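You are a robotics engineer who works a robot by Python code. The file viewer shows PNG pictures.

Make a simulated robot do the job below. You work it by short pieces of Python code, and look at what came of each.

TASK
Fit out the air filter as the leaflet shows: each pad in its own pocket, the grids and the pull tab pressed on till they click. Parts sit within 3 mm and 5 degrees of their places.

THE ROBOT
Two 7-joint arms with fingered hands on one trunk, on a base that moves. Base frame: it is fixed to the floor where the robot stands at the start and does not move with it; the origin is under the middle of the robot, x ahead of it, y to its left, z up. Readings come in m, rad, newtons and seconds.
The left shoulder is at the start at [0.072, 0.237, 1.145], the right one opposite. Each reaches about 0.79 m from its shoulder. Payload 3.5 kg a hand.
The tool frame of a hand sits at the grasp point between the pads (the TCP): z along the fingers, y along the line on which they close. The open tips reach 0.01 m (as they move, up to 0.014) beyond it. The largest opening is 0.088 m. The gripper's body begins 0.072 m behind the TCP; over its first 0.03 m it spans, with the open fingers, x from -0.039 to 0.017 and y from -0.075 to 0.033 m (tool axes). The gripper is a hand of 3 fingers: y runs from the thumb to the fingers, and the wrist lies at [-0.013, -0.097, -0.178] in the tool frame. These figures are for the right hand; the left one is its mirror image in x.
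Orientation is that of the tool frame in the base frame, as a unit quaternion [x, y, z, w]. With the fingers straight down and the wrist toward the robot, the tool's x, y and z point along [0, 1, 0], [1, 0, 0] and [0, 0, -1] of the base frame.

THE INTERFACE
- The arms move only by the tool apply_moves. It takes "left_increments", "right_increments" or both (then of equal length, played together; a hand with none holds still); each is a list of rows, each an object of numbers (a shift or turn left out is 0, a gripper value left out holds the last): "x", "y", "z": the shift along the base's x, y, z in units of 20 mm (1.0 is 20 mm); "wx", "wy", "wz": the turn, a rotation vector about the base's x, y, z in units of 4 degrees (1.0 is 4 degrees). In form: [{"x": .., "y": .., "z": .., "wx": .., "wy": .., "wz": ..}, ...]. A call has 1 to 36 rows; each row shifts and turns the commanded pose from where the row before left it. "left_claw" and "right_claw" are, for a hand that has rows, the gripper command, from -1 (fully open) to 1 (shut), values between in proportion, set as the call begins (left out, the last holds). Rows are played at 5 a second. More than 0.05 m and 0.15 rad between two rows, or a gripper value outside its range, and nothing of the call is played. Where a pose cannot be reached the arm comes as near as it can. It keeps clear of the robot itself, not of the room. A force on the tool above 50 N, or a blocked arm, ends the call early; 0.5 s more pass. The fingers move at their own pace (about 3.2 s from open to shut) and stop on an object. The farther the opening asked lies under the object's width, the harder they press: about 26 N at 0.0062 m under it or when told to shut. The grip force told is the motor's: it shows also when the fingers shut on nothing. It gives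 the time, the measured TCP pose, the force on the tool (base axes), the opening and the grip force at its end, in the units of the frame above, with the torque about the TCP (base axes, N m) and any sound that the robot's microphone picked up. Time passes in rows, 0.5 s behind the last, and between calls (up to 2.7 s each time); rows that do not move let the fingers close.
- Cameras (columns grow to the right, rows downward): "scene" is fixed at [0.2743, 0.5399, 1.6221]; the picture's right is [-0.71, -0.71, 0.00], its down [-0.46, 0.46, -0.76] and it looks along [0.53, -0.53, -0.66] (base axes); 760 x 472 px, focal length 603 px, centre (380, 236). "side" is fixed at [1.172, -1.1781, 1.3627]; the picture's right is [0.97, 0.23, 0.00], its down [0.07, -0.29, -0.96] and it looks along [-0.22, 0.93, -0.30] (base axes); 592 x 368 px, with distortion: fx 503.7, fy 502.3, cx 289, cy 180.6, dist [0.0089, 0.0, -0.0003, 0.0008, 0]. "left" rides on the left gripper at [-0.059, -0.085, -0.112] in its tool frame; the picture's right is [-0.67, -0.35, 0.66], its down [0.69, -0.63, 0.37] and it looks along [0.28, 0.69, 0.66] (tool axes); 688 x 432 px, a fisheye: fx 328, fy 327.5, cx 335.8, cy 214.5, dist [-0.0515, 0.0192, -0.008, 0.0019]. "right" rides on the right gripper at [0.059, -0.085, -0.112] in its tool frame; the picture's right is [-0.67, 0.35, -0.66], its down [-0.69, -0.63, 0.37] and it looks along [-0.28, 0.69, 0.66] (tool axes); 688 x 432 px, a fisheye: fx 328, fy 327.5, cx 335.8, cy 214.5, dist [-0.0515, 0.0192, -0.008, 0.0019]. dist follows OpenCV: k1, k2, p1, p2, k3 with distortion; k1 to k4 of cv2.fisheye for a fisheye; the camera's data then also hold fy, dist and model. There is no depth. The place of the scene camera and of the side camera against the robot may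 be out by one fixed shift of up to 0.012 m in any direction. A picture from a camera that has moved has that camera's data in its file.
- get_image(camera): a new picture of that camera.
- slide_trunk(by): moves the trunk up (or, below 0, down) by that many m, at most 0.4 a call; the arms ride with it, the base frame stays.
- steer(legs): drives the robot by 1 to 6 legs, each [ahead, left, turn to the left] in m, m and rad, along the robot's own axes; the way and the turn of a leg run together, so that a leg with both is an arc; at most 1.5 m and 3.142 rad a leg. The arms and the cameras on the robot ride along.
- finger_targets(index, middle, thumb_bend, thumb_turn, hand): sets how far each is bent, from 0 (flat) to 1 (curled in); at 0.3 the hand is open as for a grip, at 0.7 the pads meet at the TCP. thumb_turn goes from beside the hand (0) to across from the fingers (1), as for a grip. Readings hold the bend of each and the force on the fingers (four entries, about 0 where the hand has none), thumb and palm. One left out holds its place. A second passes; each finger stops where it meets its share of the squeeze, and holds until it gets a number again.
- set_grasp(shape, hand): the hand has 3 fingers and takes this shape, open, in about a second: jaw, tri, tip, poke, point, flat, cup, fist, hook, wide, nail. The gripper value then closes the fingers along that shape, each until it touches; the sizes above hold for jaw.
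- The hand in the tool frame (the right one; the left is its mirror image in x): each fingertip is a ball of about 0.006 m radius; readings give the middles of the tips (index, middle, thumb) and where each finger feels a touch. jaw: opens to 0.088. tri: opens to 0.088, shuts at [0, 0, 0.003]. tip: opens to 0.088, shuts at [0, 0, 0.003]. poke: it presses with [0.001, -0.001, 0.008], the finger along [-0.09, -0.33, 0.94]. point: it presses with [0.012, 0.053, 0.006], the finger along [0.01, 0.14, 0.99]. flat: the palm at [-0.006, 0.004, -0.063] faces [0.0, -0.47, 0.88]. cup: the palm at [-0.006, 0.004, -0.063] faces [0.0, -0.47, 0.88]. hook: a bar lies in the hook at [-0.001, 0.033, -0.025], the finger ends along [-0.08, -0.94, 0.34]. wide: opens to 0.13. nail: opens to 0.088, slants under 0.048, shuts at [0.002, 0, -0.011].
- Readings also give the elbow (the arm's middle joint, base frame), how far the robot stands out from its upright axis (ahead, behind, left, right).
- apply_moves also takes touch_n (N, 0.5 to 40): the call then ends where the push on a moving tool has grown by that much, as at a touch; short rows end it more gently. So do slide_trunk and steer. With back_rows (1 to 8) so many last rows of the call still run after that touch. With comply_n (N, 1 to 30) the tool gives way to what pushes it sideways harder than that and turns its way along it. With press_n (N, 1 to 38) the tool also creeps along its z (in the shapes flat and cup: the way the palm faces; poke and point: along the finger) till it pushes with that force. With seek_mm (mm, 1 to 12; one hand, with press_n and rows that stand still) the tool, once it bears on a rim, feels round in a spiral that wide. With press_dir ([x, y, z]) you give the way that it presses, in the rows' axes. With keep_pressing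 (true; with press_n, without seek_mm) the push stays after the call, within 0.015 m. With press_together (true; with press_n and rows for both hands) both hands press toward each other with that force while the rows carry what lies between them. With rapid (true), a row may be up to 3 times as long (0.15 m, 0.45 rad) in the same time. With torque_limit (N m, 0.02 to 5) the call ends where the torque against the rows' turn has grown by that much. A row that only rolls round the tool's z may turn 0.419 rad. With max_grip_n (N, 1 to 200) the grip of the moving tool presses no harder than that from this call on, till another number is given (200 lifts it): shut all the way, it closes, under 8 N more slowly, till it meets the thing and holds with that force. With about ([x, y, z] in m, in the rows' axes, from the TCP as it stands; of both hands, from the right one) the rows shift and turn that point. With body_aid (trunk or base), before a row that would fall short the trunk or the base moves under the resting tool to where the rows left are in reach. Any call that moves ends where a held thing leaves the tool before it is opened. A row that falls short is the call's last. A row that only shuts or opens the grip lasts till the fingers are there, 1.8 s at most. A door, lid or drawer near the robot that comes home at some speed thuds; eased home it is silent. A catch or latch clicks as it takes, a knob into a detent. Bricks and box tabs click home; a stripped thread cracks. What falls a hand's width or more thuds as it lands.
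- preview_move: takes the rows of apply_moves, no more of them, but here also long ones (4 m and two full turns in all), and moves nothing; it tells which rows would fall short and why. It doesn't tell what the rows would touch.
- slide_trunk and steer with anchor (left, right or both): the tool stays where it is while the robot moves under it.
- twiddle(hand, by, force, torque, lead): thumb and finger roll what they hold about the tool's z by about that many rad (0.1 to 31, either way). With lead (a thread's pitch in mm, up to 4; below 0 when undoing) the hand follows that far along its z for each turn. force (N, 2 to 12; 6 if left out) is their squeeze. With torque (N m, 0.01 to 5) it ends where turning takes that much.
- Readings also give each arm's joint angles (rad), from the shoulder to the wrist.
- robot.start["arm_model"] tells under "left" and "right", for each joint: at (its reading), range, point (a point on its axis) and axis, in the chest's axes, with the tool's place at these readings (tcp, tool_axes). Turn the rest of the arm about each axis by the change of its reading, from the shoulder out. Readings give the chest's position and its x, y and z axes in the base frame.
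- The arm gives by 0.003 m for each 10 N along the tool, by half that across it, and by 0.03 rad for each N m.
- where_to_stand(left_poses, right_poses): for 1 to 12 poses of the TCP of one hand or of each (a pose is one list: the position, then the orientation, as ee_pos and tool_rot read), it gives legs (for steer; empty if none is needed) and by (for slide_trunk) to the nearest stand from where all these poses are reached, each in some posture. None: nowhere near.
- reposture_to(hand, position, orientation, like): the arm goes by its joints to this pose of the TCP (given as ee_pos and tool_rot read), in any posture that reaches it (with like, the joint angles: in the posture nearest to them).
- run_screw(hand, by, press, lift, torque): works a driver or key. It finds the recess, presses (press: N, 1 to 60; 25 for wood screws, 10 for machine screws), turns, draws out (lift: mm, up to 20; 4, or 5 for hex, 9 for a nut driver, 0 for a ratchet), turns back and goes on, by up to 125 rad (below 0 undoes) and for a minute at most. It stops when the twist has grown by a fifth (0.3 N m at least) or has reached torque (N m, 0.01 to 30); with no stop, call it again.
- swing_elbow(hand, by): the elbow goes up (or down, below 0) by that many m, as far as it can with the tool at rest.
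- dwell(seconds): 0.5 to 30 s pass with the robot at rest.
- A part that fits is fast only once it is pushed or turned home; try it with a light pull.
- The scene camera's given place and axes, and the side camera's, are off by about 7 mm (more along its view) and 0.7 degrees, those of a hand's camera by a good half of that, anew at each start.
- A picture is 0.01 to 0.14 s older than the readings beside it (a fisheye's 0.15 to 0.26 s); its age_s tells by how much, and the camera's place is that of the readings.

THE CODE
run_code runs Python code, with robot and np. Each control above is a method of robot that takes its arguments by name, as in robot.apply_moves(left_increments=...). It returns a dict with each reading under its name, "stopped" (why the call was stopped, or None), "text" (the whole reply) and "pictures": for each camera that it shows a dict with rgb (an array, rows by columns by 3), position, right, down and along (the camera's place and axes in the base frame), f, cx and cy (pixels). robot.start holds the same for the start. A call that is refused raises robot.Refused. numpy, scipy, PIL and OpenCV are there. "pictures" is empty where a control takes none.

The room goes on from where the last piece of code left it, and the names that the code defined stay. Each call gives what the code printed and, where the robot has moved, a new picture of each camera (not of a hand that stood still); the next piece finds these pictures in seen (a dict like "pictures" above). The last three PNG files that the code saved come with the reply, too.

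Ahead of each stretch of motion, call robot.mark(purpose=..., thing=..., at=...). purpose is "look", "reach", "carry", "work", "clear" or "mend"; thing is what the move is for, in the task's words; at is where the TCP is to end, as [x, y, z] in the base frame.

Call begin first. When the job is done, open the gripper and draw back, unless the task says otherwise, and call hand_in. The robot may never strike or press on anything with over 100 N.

Request:
begin()

```text
The code runs in /workdir/runs/start0.
time: 0.0
left_ee_pos: [0.4724, 0.2538, 1.0405]
left_tool_rot: [0.706, 0.708, 0.0, 0.0]
left_ft_force: [-0.4, 0.1, 0.7]
left_wrist_torque: [0.02, 0.02, 0.03]
left_grip_width: 0.0873
left_finger_force: 0.0
left_shape: jaw
left_bend: [0.3, 0.3, 0.3, 0.97]
left_finger forces: [0.0, 0.0, 0.0, 0.0, 0.0, 0.0]
left_fingertips: [[-0.0051, 0.0491, 0.0017], [0.009, 0.0504, 0.0029], [-0.0005, -0.0502, 0.0007]]
left_joint angles: [1.07, 1.382, -0.572, 2.229, 1.731, -1.803, 1.62]
left_elbow: [0.2211, 0.4984, 1.1452]
right_ee_pos: [0.4242, -0.1072, 1.1135]
right_tool_rot: [0.707, 0.707, -0.001, -0.001]
right_ft_force: [0.0, 0.3, 0.0]
right_wrist_torque: [-0.01, 0.01, -0.05]
right_grip_width: 0.0877
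right_finger_force: 0.1
right_shape: jaw
right_bend: [0.3, 0.3, 0.3, 0.97]
right_finger forces: [0.1, 0.0, 0.0, 0.0, 0.0, 0.0]
right_fingertips: [[0.0048, 0.0488, 0.0017], [-0.0082, 0.0504, 0.0027], [-0.0003, -0.0501, 0.0017]]
right_joint angles: [2.147, 1.192, -1.445, 2.267, -2.197, 1.696, -2.082]
right_elbow: [0.2717, -0.4006, 1.3155]
trunk travel left (down, up): [-0.22, 0.235]
robot x, y, heading: [-0.0013, -0.001, -0.003]
stands out: [0.537, 0.25, 0.569, 0.468]
chest position: [0.018, 0.0008, 1.1429]
chest axes: [[0.9888, -0.0001, -0.149], [0.0, 1.0, -0.0006], [0.149, 0.0005, 0.9888]]
at 0 s; pictures: scene, right, left, side
```

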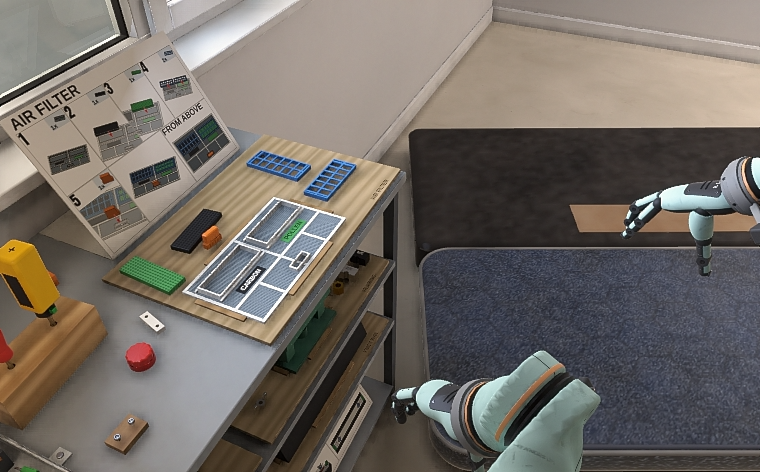

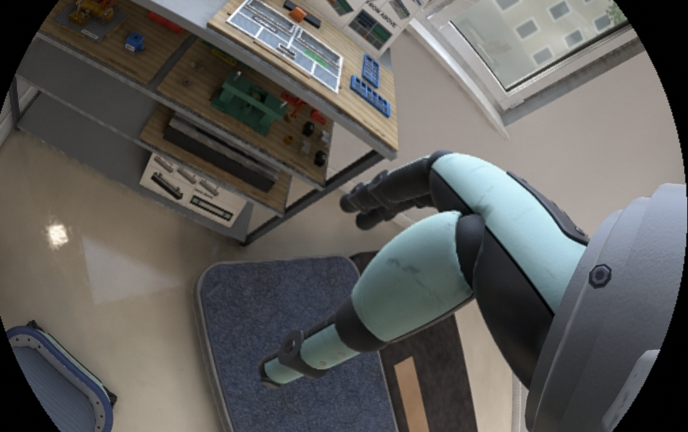

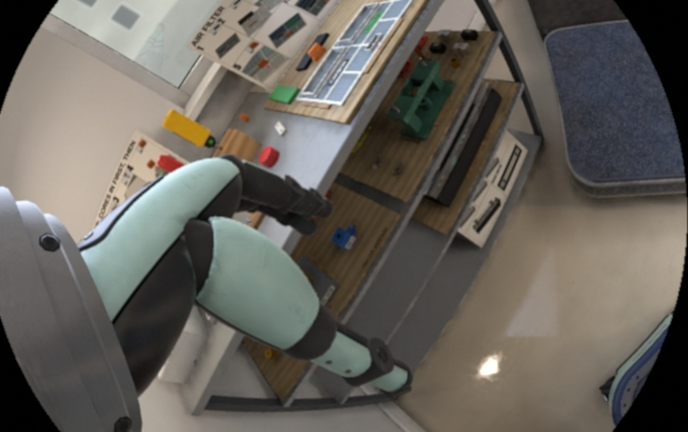

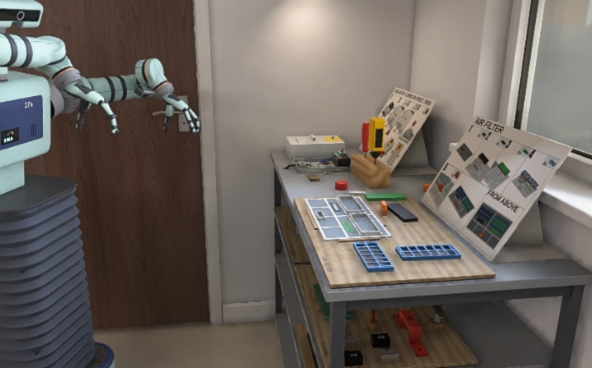

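```python
from PIL import Image
import cv2
print(robot.start.keys())
P=robot.start['pictures']
for k,v in P.items():
    print(k,{a:(b if a!='rgb' else b.shape) for a,b in v.items()})
def crop(img,box,s,name):
    im=Image.fromarray(img).crop(box)
    im=im.resize((int(im.width*s),int(im.height*s)),Image.BICUBIC); im.save(name)
crop(P['scene']['rgb'],(0,20,250,270),4.5,'a.png')
crop(P['scene']['rgb'],(100,130,400,350),4.5,'b.png')
crop(P['side']['rgb'],(280,100,592,300),4.5,'c.png')
print(robot.start['arm_model'])
```

```text
dict_keys(['stopped', 'text', 'time', 'left_ee_pos', 'left_tool_rot', 'left_ft_force', 'left_wrist_torque', 'left_grip_width', 'left_finger_force', 'left_shape', 'left_bend', 'left_finger forces', 'left_fingertips', 'left_joint angles', 'left_elbow', 'right_ee_pos', 'right_tool_rot', 'right_ft_force', 'right_wrist_torque', 'right_grip_width', 'right_finger_force', 'right_shape', 'right_bend', 'right_finger forces', 'right_fingertips', 'right_joint angles', 'right_elbow', 'trunk travel left (down, up)', 'robot x, y, heading', 'stands out', 'chest position', 'chest axes', 'pictures', 'arm_model'])
scene {'position': array([0.2743, 0.5399, 1.6221]), 'right': array([-0.7067, -0.7075,  0.    ]), 'down': array([-0.4634,  0.4629, -0.7556]), 'along': array([ 0.5346, -0.534 , -0.655 ]), 'f': 603.4, 'cx': 380.0, 'cy': 236.0, 'age_s': 0.016, 'rgb': (472, 760, 3)}
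right {'position': array([ 0.3391, -0.0508,  1.2247]), 'right': array([ 0.3505, -0.669 ,  0.6554]), 'down': array([-0.6297, -0.6863, -0.3638]), 'along': array([ 0.6932, -0.2852, -0.6619]), 'f': 328.0, 'cx': 335.8, 'cy': 214.5, 'fy': 327.5, 'dist': array([-0.0515,  0.0192, -0.008 ,  0.0019]), 'model': 'fisheye', 'age_s': 0.216, 'rgb': (432, 688, 3)}
left {'position': array([0.3864, 0.195 , 1.152 ]), 'right': array([-0.3487, -0.6712, -0.654 ]), 'down': array([-0.6299,  0.6847, -0.3667]), 'along': array([ 0.694 ,  0.2842, -0.6616]), 'f': 328.0, 'cx': 335.8, 'cy': 214.5, 'fy': 327.5, 'dist': array([-0.0515,  0.0192, -0.008 ,  0.0019]), 'model': 'fisheye', 'age_s': 0.22, 'rgb': (432, 688, 3)}
side {'position': array([ 1.172 , -1.1781,  1.3627]), 'right': array([0.9728, 0.2317, 0.    ]), 'down': array([ 0.0686, -0.2879, -0.9552]), 'along': array([-0.2213,  0.9292, -0.296 ]), 'f': 503.7, 'cx': 289.0, 'cy': 180.6, 'fy': 502.3, 'dist': array([ 0.0089,  0.    , -0.0003,  0.0008,  0.    ]), 'model': 'radial', 'age_s': 0.036, 'rgb': (368, 592, 3)}
{'left': {'at': [1.06936, 1.3823, -0.57264, 2.22896, 1.73137, -1.80275, 1.62036], 'range': [[-1.15192, 2.96706], [-0.40143, 2.56563], [-2.56563, 2.56563], [0.03491, 2.51327], [-2.86234, 2.86234], [-2.86234, 2.86234], [-3.00197, 3.00197]], 'point': [[0.0365, 0.1724, 0.0009], [0.0539, 0.2367, 0.0109], [0.0911, 0.3189, 0.0152], [0.2015, 0.4995, 0.037], [0.262, 0.4339, 0.0725], [0.3395, 0.2653, 0.1302], [0.3789, 0.2653, 0.0917]], 'axis': [[0.0009, -0.9552, -0.296], [0.4782, -0.2596, 0.839], [-0.4114, -0.9103, -0.0472], [0.3931, -0.1305, -0.9102], [-0.399, 0.8676, -0.2967], [-0.9621, 0.0419, -0.2695], [-0.7156, -0.0005, 0.6985]], 'slides': [False, False, False, False, False, False, False], 'tcp': [0.4622, 0.2527, -0.031], 'tool_axes': [[-0.0009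, 1.0, -0.0003], [0.9885, 0.001, 0.1511], [0.1511, -0.0001, -0.9885]]}, 'right': {'at': [2.14763, 1.19293, -1.44531, 2.26701, -2.19772, 1.69594, -2.08165], 'range': [[-1.15192, 2.96706], [-0.40143, 2.56563], [-2.56563, 2.56563], [0.03491, 2.51327], [-2.86234, 2.86234], [-2.86234, 2.86234], [-3.00197, 3.00197]], 'point': [[0.0365, -0.1736, 0.0007], [0.0531, -0.232, 0.0302], [0.1005, -0.2901, 0.0806], [0.2277, -0.404, 0.2075], [0.2598, -0.314, 0.2156], [0.2808, -0.122, 0.1939], [0.3201, -0.1219, 0.1554]], 'axis': [[-0.0008, -0.9555, 0.295], [0.5477, -0.2472, -0.7993], [0.5241, -0.6433, 0.5581], [-0.625, 0.1546, 0.7652], [0.1078, 0.9879, -0.1116], [-0.1707, 0.4245, -0.8892], [0.7151, 0.0015, -0.699]], 'slides': [False, False, False, False, False, False, False], 'tcp': [0.4033, -0.109, 0.0327], 'tool_axes': [[-0.0008, 1.0, 0.0014], [0.9886, 0.0006, 0.1504], [0.1504, 0.0015, -0.9886]]}}
at 0 s; pictures: a.png, b.png, c.png
```

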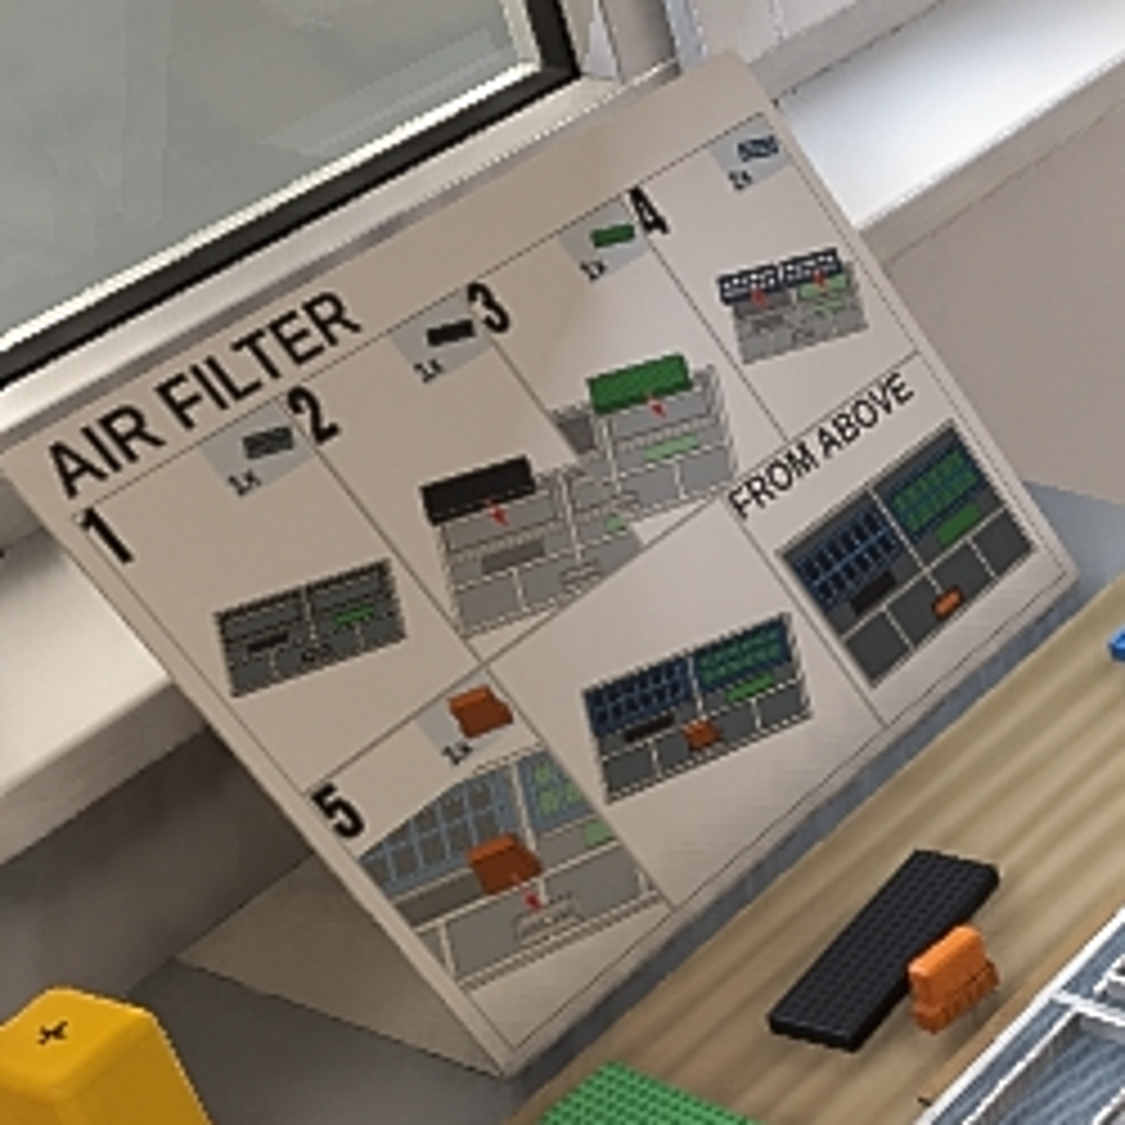

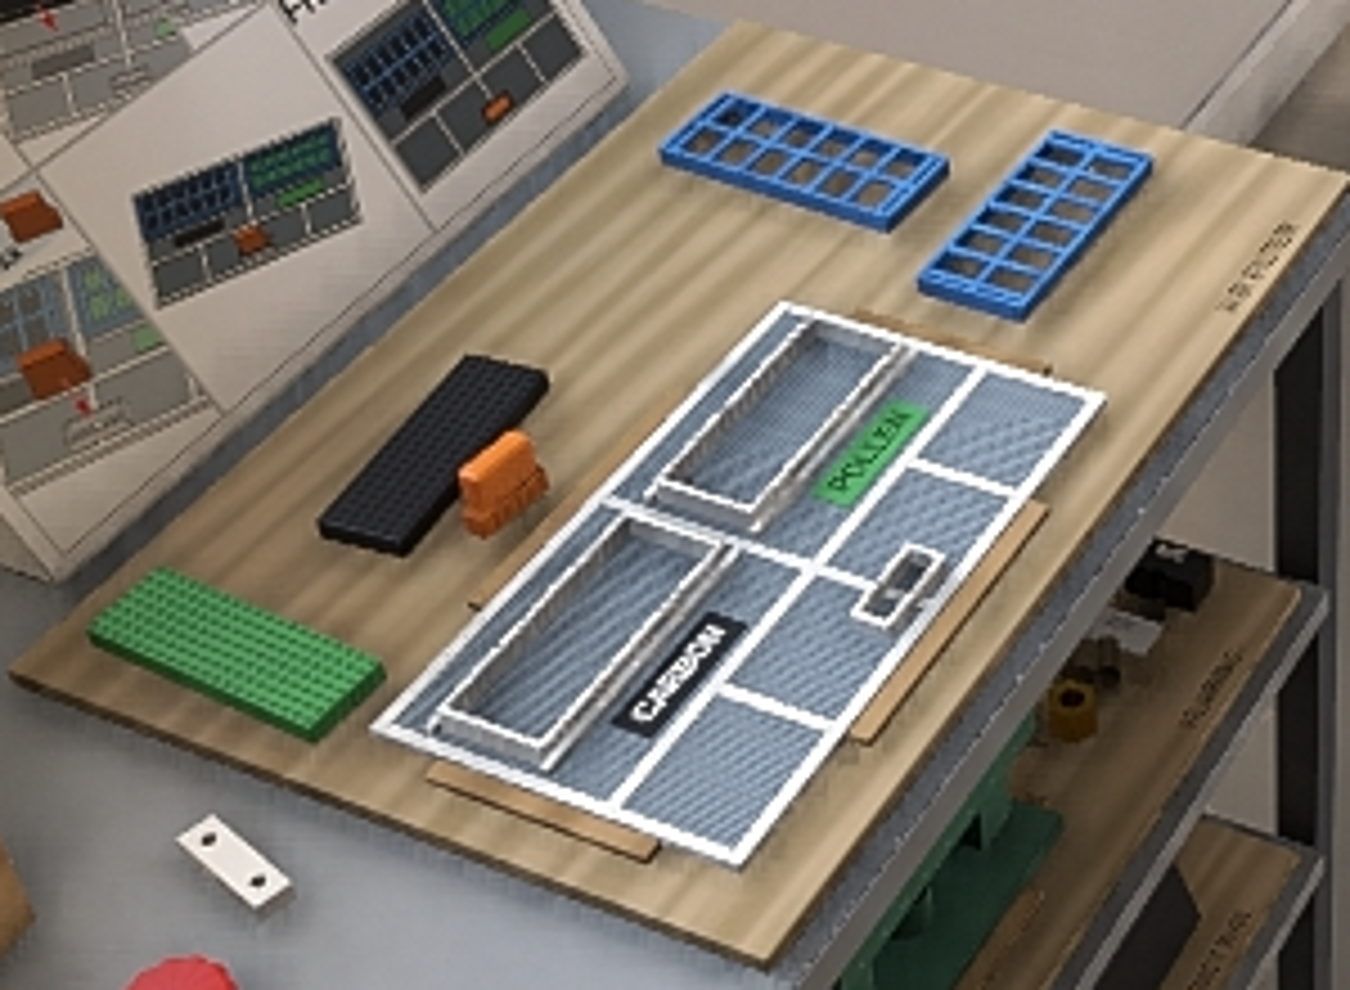

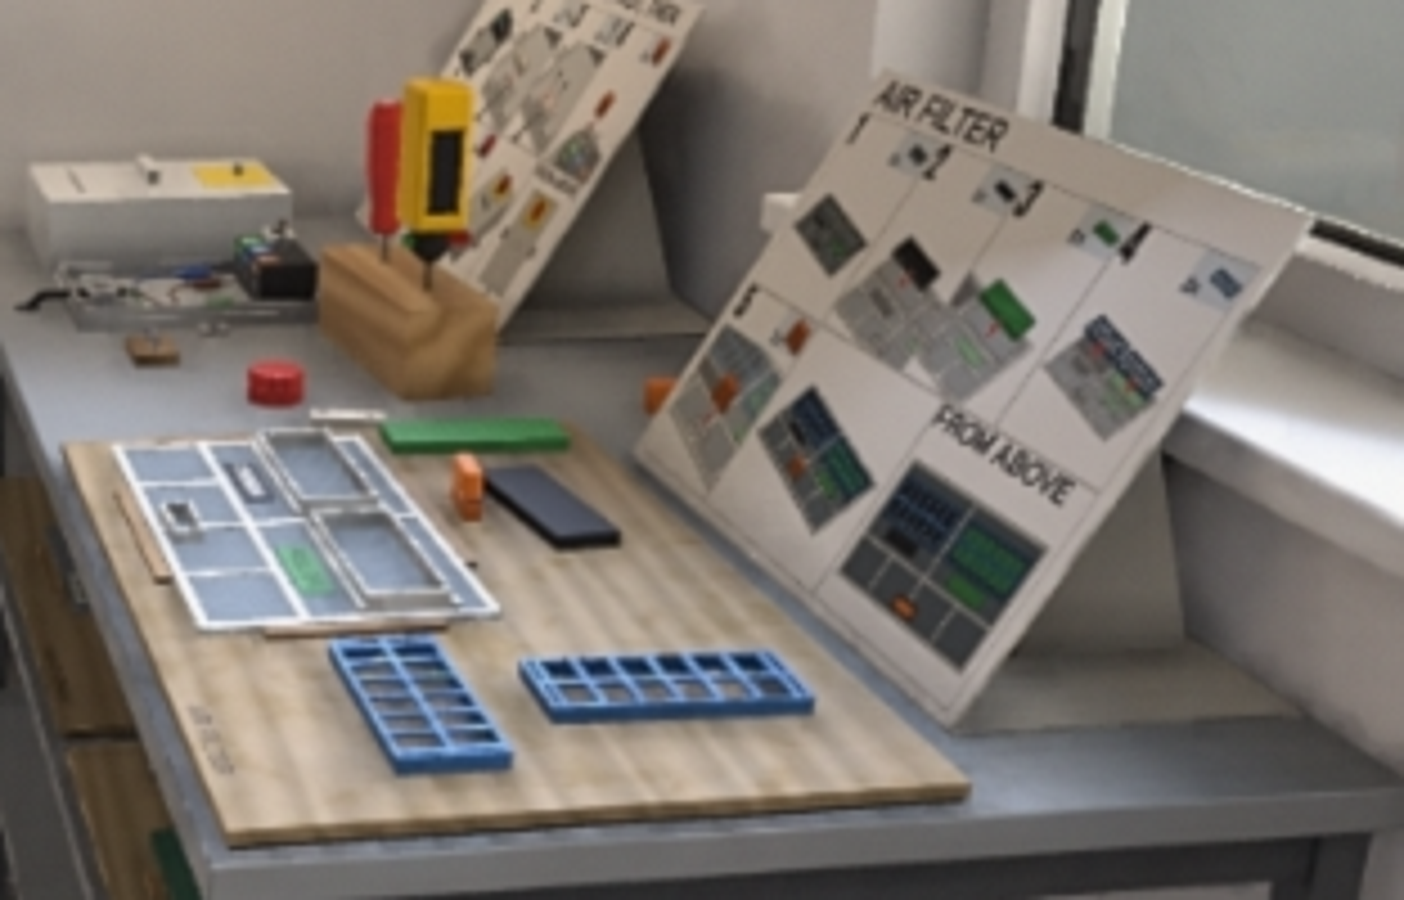

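```python
from scipy.spatial.transform import Rotation as Rot
from scipy.optimize import least_squares
import time
def Rc(c):
    M=np.array([c['right'],c['down'],c['along']],float)
    u,s,vt=np.linalg.svd(M); return u@vt
def proj(c,X):
    X=np.atleast_2d(np.array(X,float)); q=(X-np.array(c['position']))@Rc(c).T
    fx=c['f']; fy=c.get('fy',fx); m=c.get('model')
    if m=='fisheye':
        r=np.hypot(q[:,0],q[:,1]); th=np.arctan2(r,q[:,2]); k=c['dist']
        td=th*(1+k[0]*th**2+k[1]*th**4+k[2]*th**6+k[3]*th**8)
        x=q[:,0]/np.maximum(r,1e-12)*td; y=q[:,1]/np.maximum(r,1e-12)*td
    else:
        x=q[:,0]/q[:,2]; y=q[:,1]/q[:,2]
        if m=='radial':
            k1,k2,p1,p2,k3=c['dist']; r2=x*x+y*y; g=1+k1*r2+k2*r2**2+k3*r2**3
            x,y=x*g+2*p1*x*y+p2*(r2+2*x*x), y*g+p1*(r2+2*y*y)+2*p2*x*y
    return np.stack([fx*x+c['cx'],fy*y+c['cy']],1)
def ray(c,uv):
    uv=np.atleast_2d(np.array(uv,float)); fx=c['f']; fy=c.get('fy',fx); m=c.get('model')
    x=(uv[:,0]-c['cx'])/fx; y=(uv[:,1]-c['cy'])/fy
    if m=='fisheye':
        td=np.hypot(x,y); th=td.copy(); k=c['dist']
        for i in range(20): th=td/(1+k[0]*th**2+k[1]*th**4+k[2]*th**6+k[3]*th**8)
        d=np.stack([np.sin(th)*x/np.maximum(td,1e-12),np.sin(th)*y/np.maximum(td,1e-12),np.cos(th)],1)
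    else:
        if m=='radial':
            K=np.array([[fx,0,c['cx']],[0,fy,c['cy']],[0,0,1]])
            p=cv2.undistortPoints(uv.reshape(-1,1,2),K,np.array(c['dist'])).reshape(-1,2); x,y=p[:,0],p[:,1]
        d=np.stack([x,y,np.ones_like(x)],1); d/=np.linalg.norm(d,axis=1)[:,None]
    return d@Rc(c)
def onz(c,uv,z):
    d=ray(c,uv); p=np.array(c['position']); t=(z-p[2])/d[:,2]; return p+d*t[:,None]
def tri(obs):
    A=np.zeros((3,3)); b=np.zeros(3); L=[]
    for c,uv in obs:
        d=ray(c,uv)[0]; M=np.eye(3)-np.outer(d,d); A+=M; b+=M@np.array(c['position']); L.append((M,np.array(c['position'])))
    X=np.linalg.solve(A,b); return X,[round(float(np.linalg.norm(M@(X-p))),4) for M,p in L]
np.set_printoptions(precision=4,suppress=True,linewidth=150)
def shot(cam,n=1):
    ims=[]
    for i in range(n):
        r=robot.get_image(camera=cam); c=dict(r['pictures'][cam]); ims.append(c['rgb'].astype(float))
    c['rgb']=np.clip(np.mean(ims,0)+.5,0,255).astype(np.uint8); c['t']=r.get('time'); return c
t=time.time()
r=robot.get_image(camera='scene'); print(r['text']); print(r.keys(), time.time()-t)
print(np.abs(r['pictures']['scene']['rgb'].astype(float)-P['scene']['rgb']).mean())
S0=P['scene']; D0=P['side']
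def sc(u,v): return (100+u/4.5-.5,130+v/4.5-.5)
def sd(u,v): return (280+u/4.5-.5,100+v/4.5-.5)
pairs={'frameNL':(sc(738,866),sd(112,445)),'frameNR':(sc(1106,396),sd(198,629)),'frameFR':(sc(783,300),sd(500,610)),'frameFL':(sc(371,729),sd(360,434)),
'boardNL':(sc(765,962),sd(63,443)),'boardFR':(sc(738,18),sd(970,785)),'boardNR':(sc(1352,175),sd(228,835)),
'g1a':(sc(1053,131),sd(512,749)),'g1b':(sc(1153,155),sd(397,757)),'g1c':(sc(1022,305),sd(329,640)),'g1d':(sc(918,277),sd(437,635)),
'g2a':(sc(728,92),sd(815,693)),'g2b':(sc(950,157),sd(553,706)),'g2c':(sc(890,215),sd(518,657)),'g2d':(sc(660,147),sd(775,648))}
for k,(a,b) in pairs.items(): print(k,*tri([(S0,a),(D0,b)]))
```

```text
taken
dict_keys(['stopped', 'text', 'taken', 'pictures']) 0.6276195049285889
0.7999172985429676
frameNL [0.8829 0.2112 0.8642] [0.0061, 0.0061]
frameNR [ 0.9889 -0.0696  0.8636] [0.0055, 0.0055]
frameFR [ 1.1458 -0.0112  0.865 ] [0.0057, 0.0057]
frameFL [1.0408 0.2691 0.8641] [0.0066, 0.0066]
boardNL [0.8454 0.2286 0.8568] [0.0062, 0.0062]
boardFR [ 1.3684 -0.152   0.8587] [0.0044, 0.0044]
boardNR [ 1.0372 -0.2776  0.8574] [0.0062, 0.0062]
g1a [ 1.1581 -0.1885  0.8695] [0.0065, 0.0065]
g1b [ 1.1063 -0.2085  0.8697] [0.006, 0.006]
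g1c [ 1.0601 -0.0826  0.8696] [0.006, 0.006]
g1d [ 1.1137 -0.0639  0.8687] [0.0075, 0.0075]
g2a [ 1.3014 -0.0955  0.8704] [0.0068, 0.0068]
g2b [ 1.1761 -0.1372  0.8698] [0.0062, 0.0062]
g2c [ 1.1574 -0.0845  0.8706] [0.006, 0.006]
g2d [ 1.286  -0.0424  0.8696] [0.0069, 0.0069]
at 0 s; pictures: none, as the robot has not moved
```

```python
S0=shot('scene',8); D0=shot('side',8); L0=shot('left',4); R0=shot('right',4)
TH=np.radians(20.6); C0=np.array([1.0146,0.100,0]); U=np.array([np.cos(TH),np.sin(TH),0]); V=np.array([-np.sin(TH),np.cos(TH),0]); Z=np.array([0,0,1.])
def W(u,v,z): return C0+u*U+v*V+z*Z
def T(X):
    X=np.array(X,float); return np.stack([(X-C0)@U,(X-C0)@V,X[...,2]],-1)
def ortho(c,z,ur,vr,res,name=None,grid=0.02):
    us=np.arange(ur[1],ur[0],-res); vs=np.arange(vr[1],vr[0],-res)
    vv,uu=np.meshgrid(vs,us); X=C0+uu[...,None]*U+vv[...,None]*V+z*Z
    p=proj(c,X.reshape(-1,3)).reshape(*uu.shape,2).astype(np.float32)
    im=cv2.remap(c['rgb'],p[...,0],p[...,1],cv2.INTER_CUBIC)
    if grid:
        for u in np.arange(np.ceil(ur[0]/grid)*grid,ur[1],grid):
            y=int(round((ur[1]-u)/res)); cv2.line(im,(0,y),(12,y),(255,0,0),1); cv2.putText(im,'%d'%round(u*1000),(14,y+4),0,.4,(255,255,0),1)
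        for v in np.arange(np.ceil(vr[0]/grid)*grid,vr[1],grid):
            x=int(round((vr[1]-v)/res)); cv2.line(im,(x,0),(x,12),(255,0,0),1); cv2.putText(im,'%d'%round(v*1000),(x-12,24),0,.4,(255,255,0),1)
    if name: Image.fromarray(im).save(name)
    return im
ortho(S0,0.868,(-0.14,0.28),(-0.4,0.22),0.0005,'a.png')
# leaflet
src=np.float32([[0,466],[738,50],[1078,575],[507,1078]])/4.5+np.float32([0,20])-.5
src[0]=[-2.5,121]
H=cv2.getPerspectiveTransform(src,np.float32([[0,0],[1400,0],[1400,1000],[0,1000]]))
Image.fromarray(cv2.warpPerspective(S0['rgb'],H,(1400,1000),flags=cv2.INTER_CUBIC)).save('b.png')
crop(S0['rgb'],(165,190,325,310),8,'c.png')
```

```text
at 0 s; pictures: a.png, b.png, c.png
```

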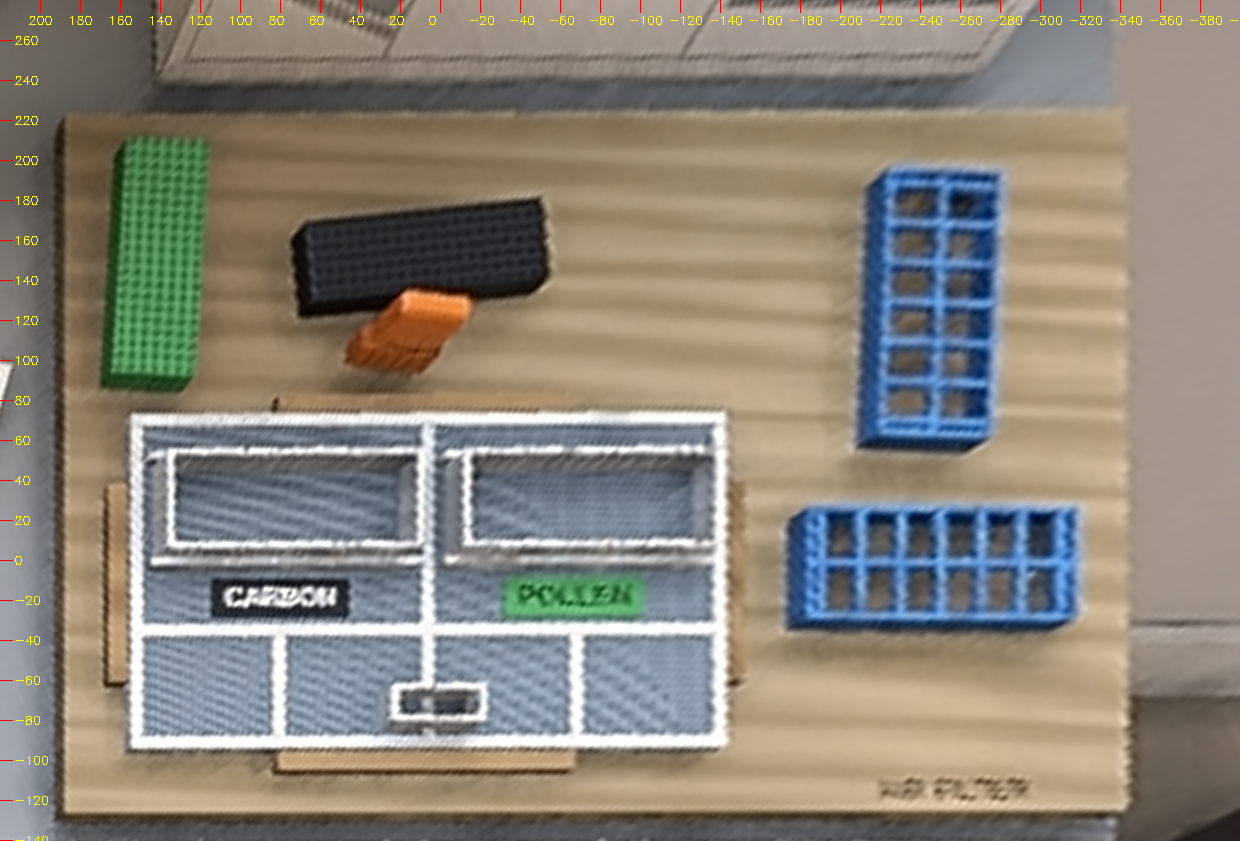

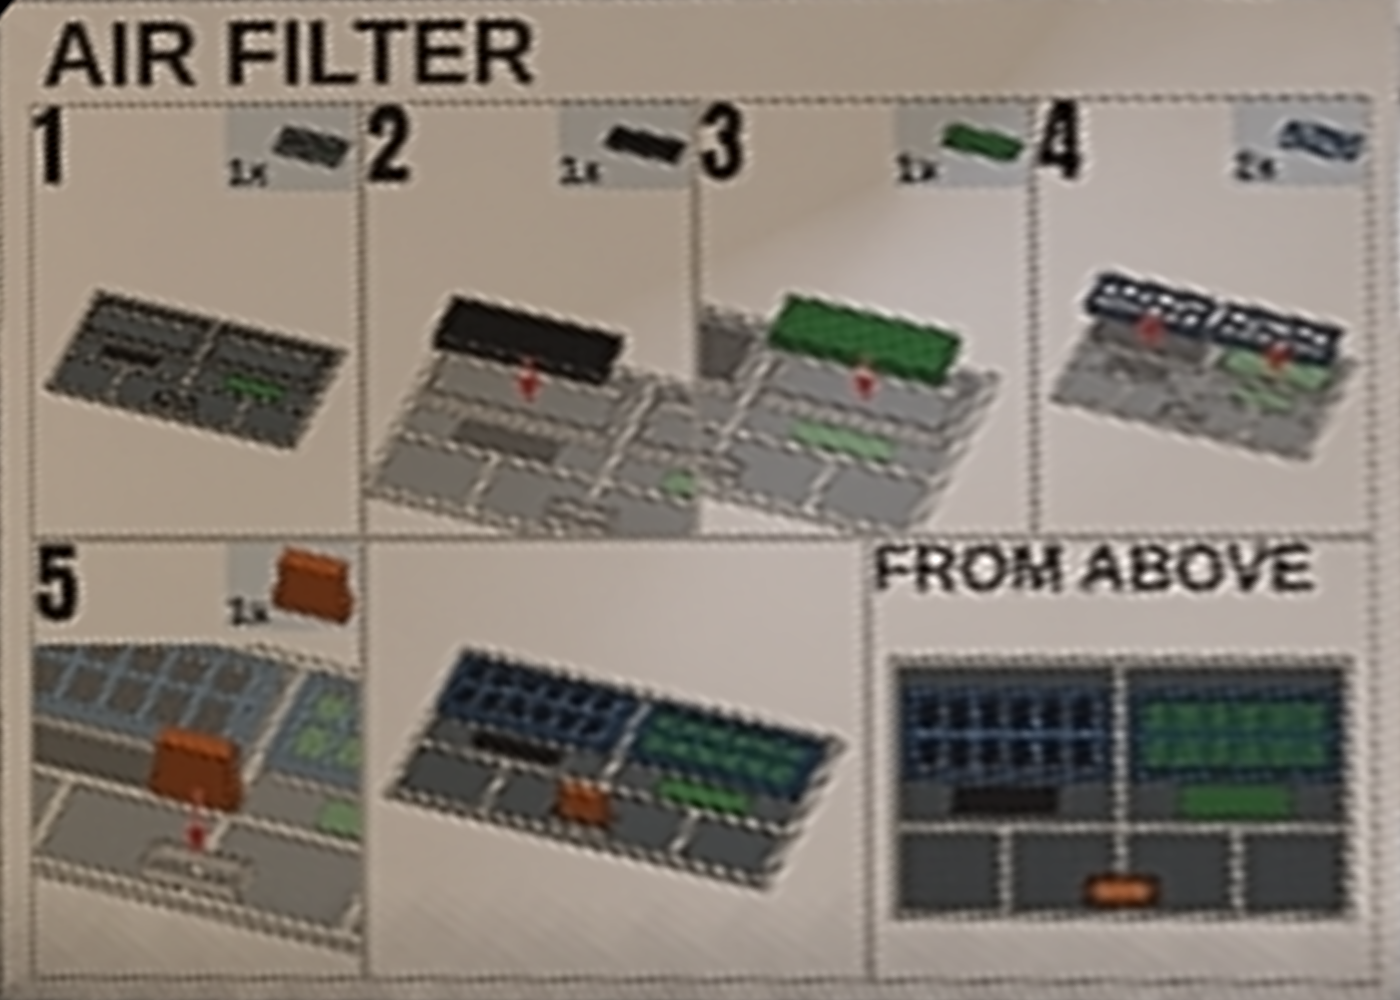

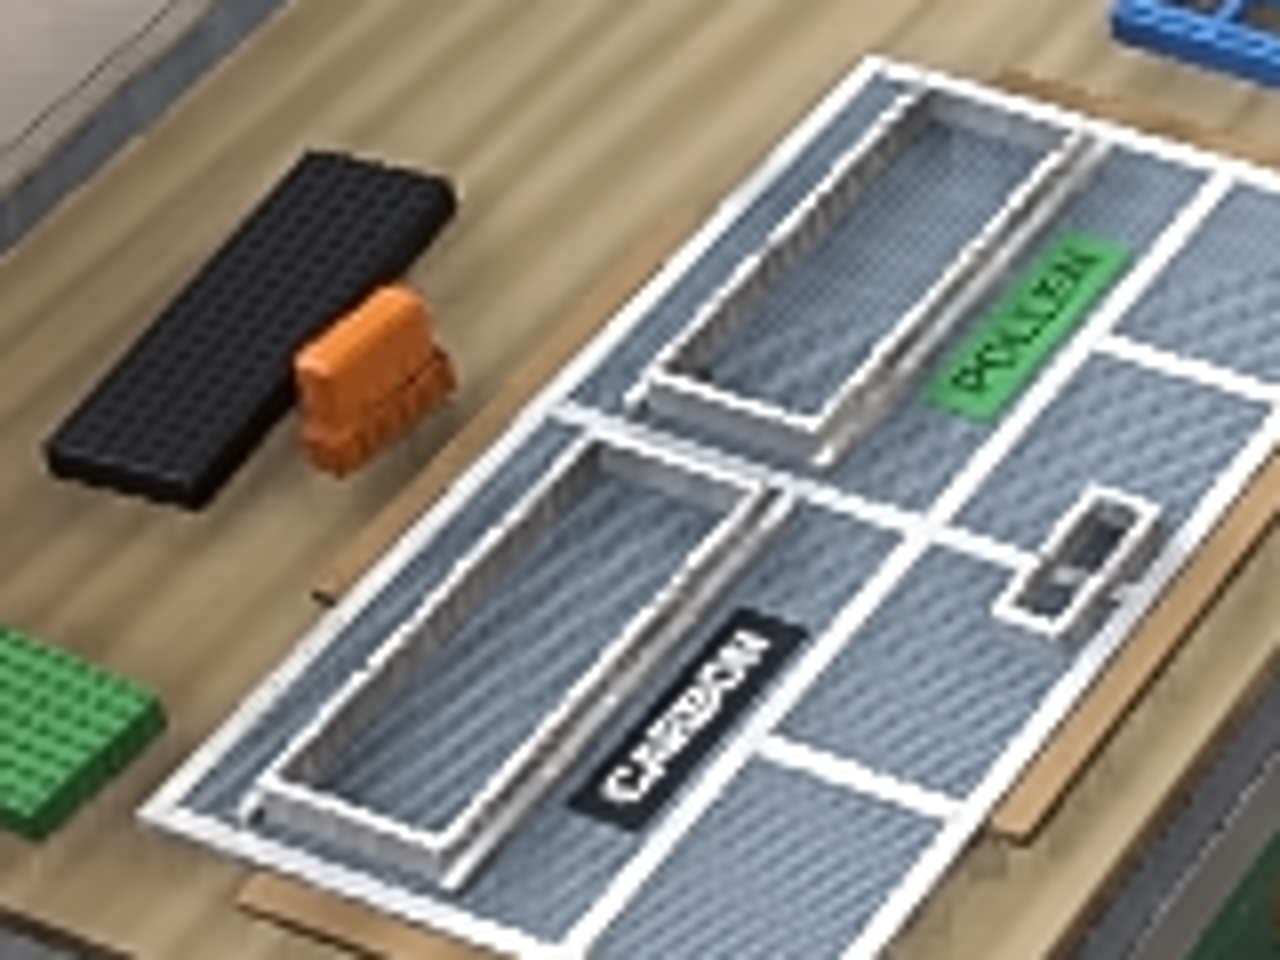

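```python
def s2(u,v): return (u,v)
print('yellow top',T(tri([(S0,(14,245)),(D0,sd(438,82))])[0]))
print('red cap',T(tri([(S0,(140,352)),(D0,sd(276,370))])[0]))
print('leaflet TR',T(tri([(S0,(163.5,30.6)),(D0,sd(1312,215))])[0]))
print('leaflet BR',T(tri([(S0,(239,147)),(D0,sd(950,728))])[0]))
print('leaflet BL',T(tri([(S0,(112,259)),(D0,sd(632,455))])[0]))
print('tab top',T(tri([(S0,(165+358/8-.5,190+325/8-.5)),(D0,sd(467,461))])[0]))
Rdown=np.array([[0,1,0],[1,0,0],[0,0,-1.]]).T
def Rt(yawdeg): return Rot.from_rotvec([0,0,TH+np.radians(yawdeg)]).as_matrix()@Rdown
def pose(u,v,z,yaw): return list(map(float,W(u,v,z)))+list(map(float,Rot.from_matrix(Rt(yaw)).as_quat()))
LP=[pose(.16,0,.865,5),pose(.155,.14,.865,-93),pose(.155,.14,.95,-93),pose(.035,.075,.88,0),pose(.035,-.075,.88,0),pose(.105,.025,.88,-10),pose(-.07,0,.885,0)]
RP=[pose(.005,-.25,.865,0),pose(.135,-.25,.865,88),pose(.135,-.25,.95,88),pose(.035,.075,.88,0),pose(.035,-.075,.88,0)]
r=robot.where_to_stand(left_poses=LP,right_poses=RP); print(r)
print(T([0,0,0]))
```

```text
yellow top [0.1794 0.3164 1.0719]
red cap [0.0571 0.285  0.8681]
leaflet TR [ 0.4159 -0.2945  1.1094]
leaflet BR [ 0.2687 -0.2935  0.8531]
leaflet BL [0.2672 0.1257 0.8498]
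tab top [0.1163 0.0174 0.8905]
{'stopped': None, 'text': 'legs: [[0.6, 0.075, 0.0], [0.0, 0.0, 0.262]]\nby: 0.0', 'legs': [[0.6, 0.075, 0.0], [0.0, 0.0, 0.262]], 'by': 0.0, 'pictures': {}}
[-0.9849  0.2634  0.    ]
at 0 s; pictures: scene, side
```

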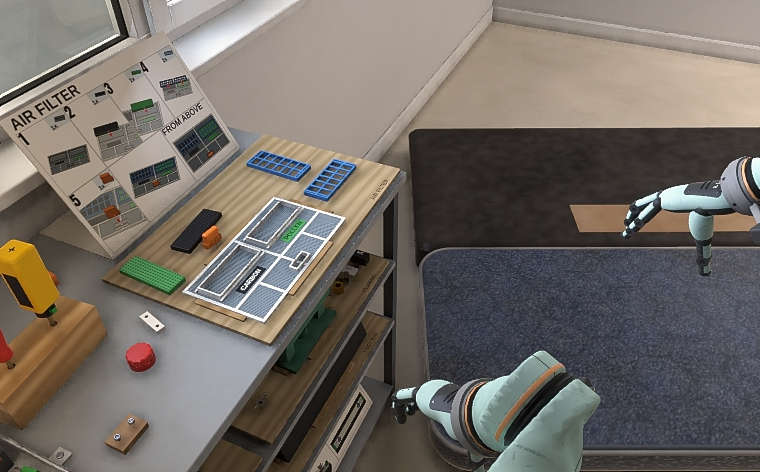

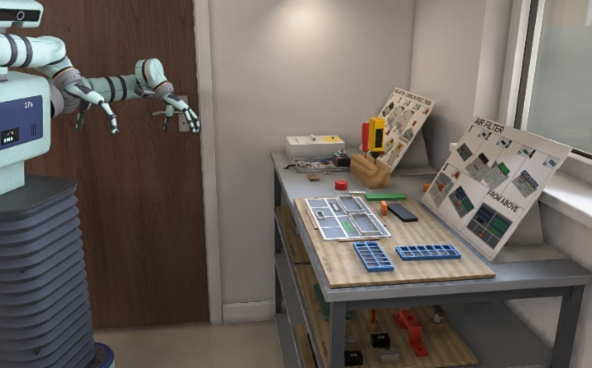

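```python
a=ortho(S0,0.0,(-1.3,0.5),(-1.2,0.8),0.003,grid=0.2)
b=ortho(R0,0.0,(-1.3,0.5),(-1.2,0.8),0.003,grid=0.2)
c=ortho(L0,0.0,(-1.3,0.5),(-1.2,0.8),0.003,grid=0.2)
d=ortho(R0,0.25,(-1.3,0.5),(-1.2,0.8),0.003,grid=0.2)
Image.fromarray(np.vstack([np.hstack([a,b]),np.hstack([c,d])])).save('a.png')
im=D0['rgb'].copy()
im=cv2.resize(im,None,fx=2.5,fy=2.5,interpolation=cv2.INTER_CUBIC)
for z in (0.25,0.8):
  for rr in (0.25,):
    pts=proj(D0,[[rr*np.cos(t),rr*np.sin(t),z] for t in np.linspace(0,6.28,60)])
    for p in pts: cv2.circle(im,tuple(np.int32((p+.5)*2.5)),2,(255,0,0),-1)
for X in ([0.3754,0.2668,1.2185],[0.327,-0.120,1.2915]):
    p=proj(D0,X)[0]; dd=np.linalg.norm(np.array(X)-D0['position']); cv2.circle(im,tuple(np.int32((p+.5)*2.5)),int(.05/dd*503*2.5),(255,255,0),1)
Image.fromarray(im).save('b.png')
```

```text
at 0 s; pictures: a.png, b.png
```

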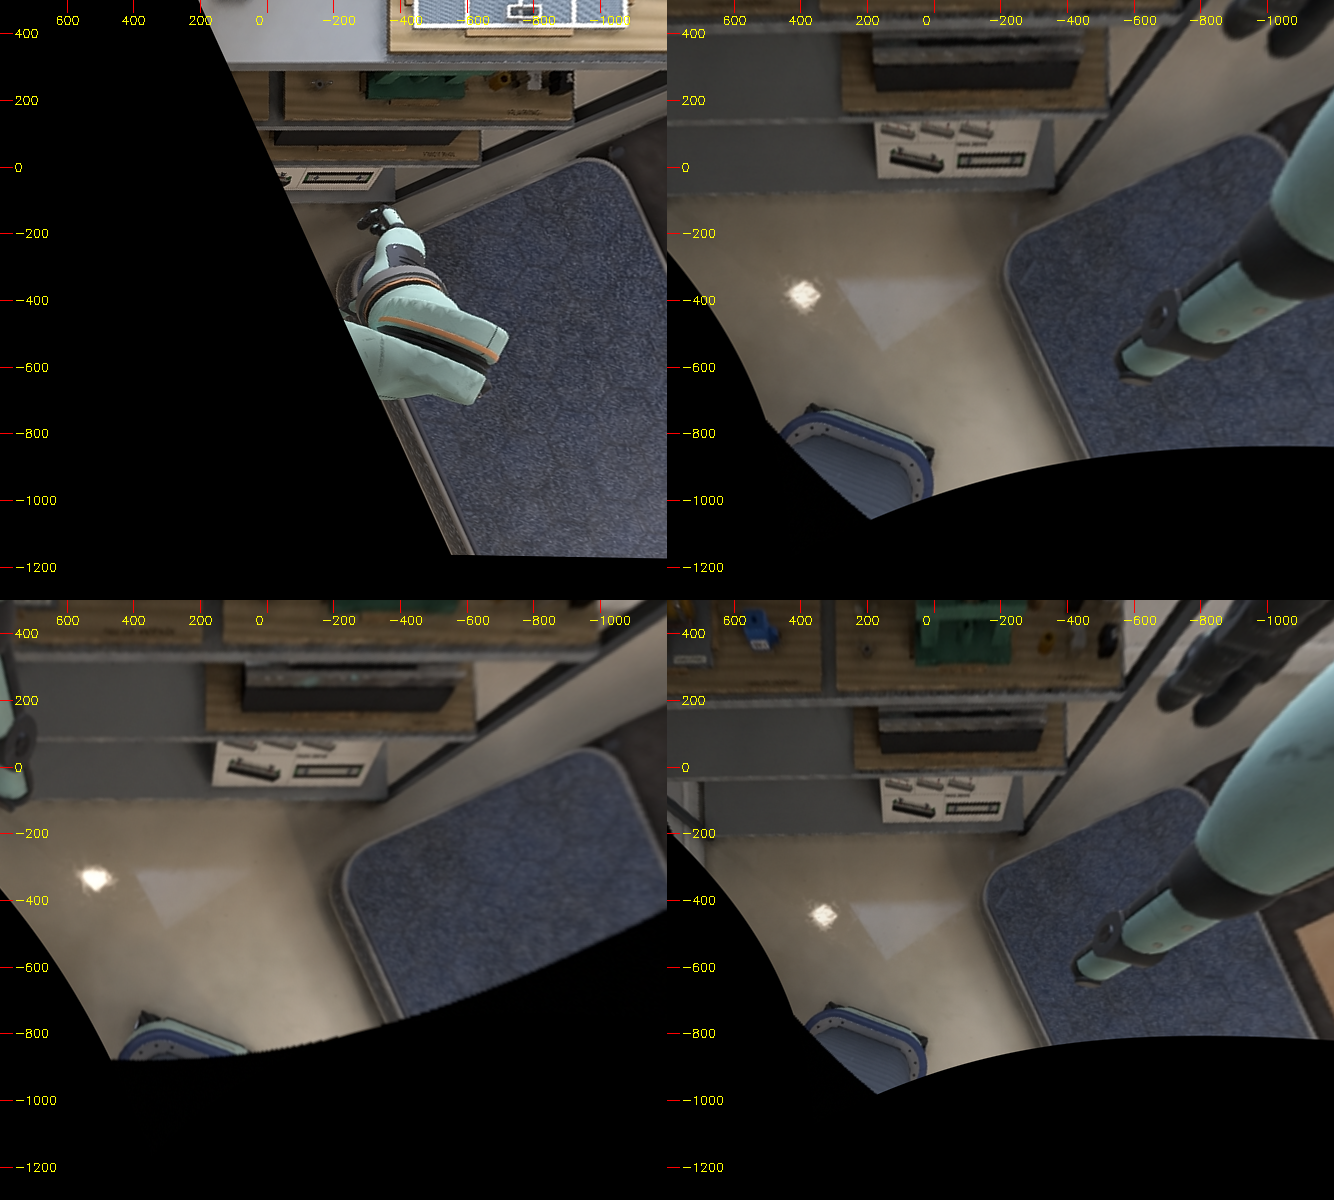

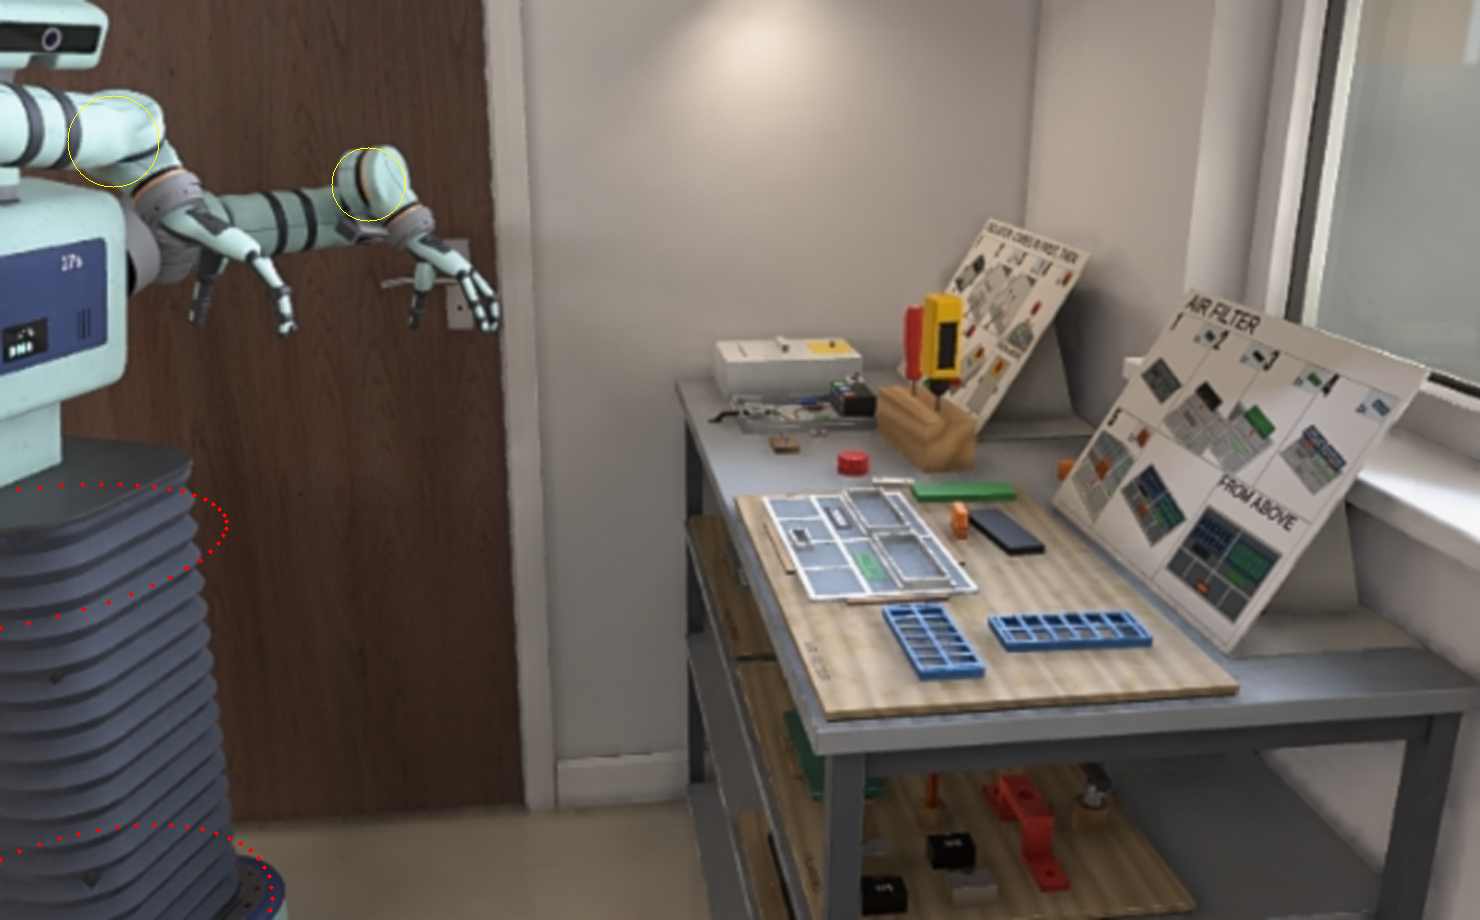

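```python
tg=W(-0.425,0.10,0)[:2]-np.array(robot.start['robot x, y, heading'][:2]); h0=robot.start['robot x, y, heading'][2]; th=TH-h0
tg=np.array([[np.cos(h0),np.sin(h0)],[-np.sin(h0),np.cos(h0)]])@tg
M=np.array([[np.sin(th),-(1-np.cos(th))],[1-np.cos(th),np.sin(th)]])/th
al=np.linalg.solve(M,tg); print(al,th)
robot.mark(purpose='reach',thing='black carbon pad',at=[float(x) for x in W(0.0,-0.007,1.1135)])
r=robot.steer(legs=[[float(al[0]),float(al[1]),float(th)]]); last=r
print(r['text']); print(T(r['right_ee_pos']),T(r['left_ee_pos']),T(list(r['robot x, y, heading'][:2])+[0]))
```

```text
[ 0.5848 -0.0593] 0.3625378259108319
time: 3.6
left_ee_pos: [0.9359, 0.4504, 1.0413]
left_tool_rot: [0.567, 0.823, 0.0, 0.0]
left_ft_force: [-0.3, -0.4, -0.4]
left_wrist_torque: [-0.04, 0.01, 0.03]
left_grip_width: 0.0873
left_finger_force: 0.0
left_shape: jaw
left_bend: [0.3, 0.3, 0.3, 0.97]
left_finger forces: [0.1, 0.0, 0.1, 0.1, 0.0, 0.0]
left_fingertips: [[-0.0051, 0.0491, 0.0017], [0.009, 0.0504, 0.0029], [-0.0005, -0.0502, 0.0007]]
left_joint angles: [1.068, 1.384, -0.572, 2.232, 1.733, -1.801, 1.621]
left_elbow: [0.6164, 0.5922, 1.1495]
right_ee_pos: [1.0174, 0.0942, 1.1141]
right_tool_rot: [0.568, 0.823, 0.0, 0.0]
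right_ft_force: [-0.4, 0.3, 0.4]
right_wrist_torque: [0.0, 0.01, -0.02]
right_grip_width: 0.0878
right_finger_force: 0.0
right_shape: jaw
right_bend: [0.3, 0.3, 0.3, 0.97]
right_finger forces: [0.1, 0.0, 0.1, 0.1, 0.1, 0.0]
right_fingertips: [[0.0048, 0.0488, 0.0017], [-0.0082, 0.0504, 0.0027], [-0.0003, -0.0501, 0.0017]]
right_joint angles: [2.149, 1.194, -1.445, 2.269, -2.197, 1.696, -2.082]
right_elbow: [0.9837, -0.2335, 1.315]
trunk travel left (down, up): [-0.22, 0.235]
robot x, y, heading: [0.5837, 0.0455, 0.358]
stands out: [0.535, 0.247, 0.569, 0.469]
chest position: [0.5995, 0.0531, 1.1425]
chest axes: [[0.9251, 0.3499, -0.1474], [-0.3538, 0.9353, -0.0005], [0.1377, 0.0526, 0.9891]]
[ 0.0006 -0.0064  1.1141] [0.0496 0.3557 1.0413] [-0.4225  0.1006  0.    ]
at 4 s; pictures: scene, right, left, side
```

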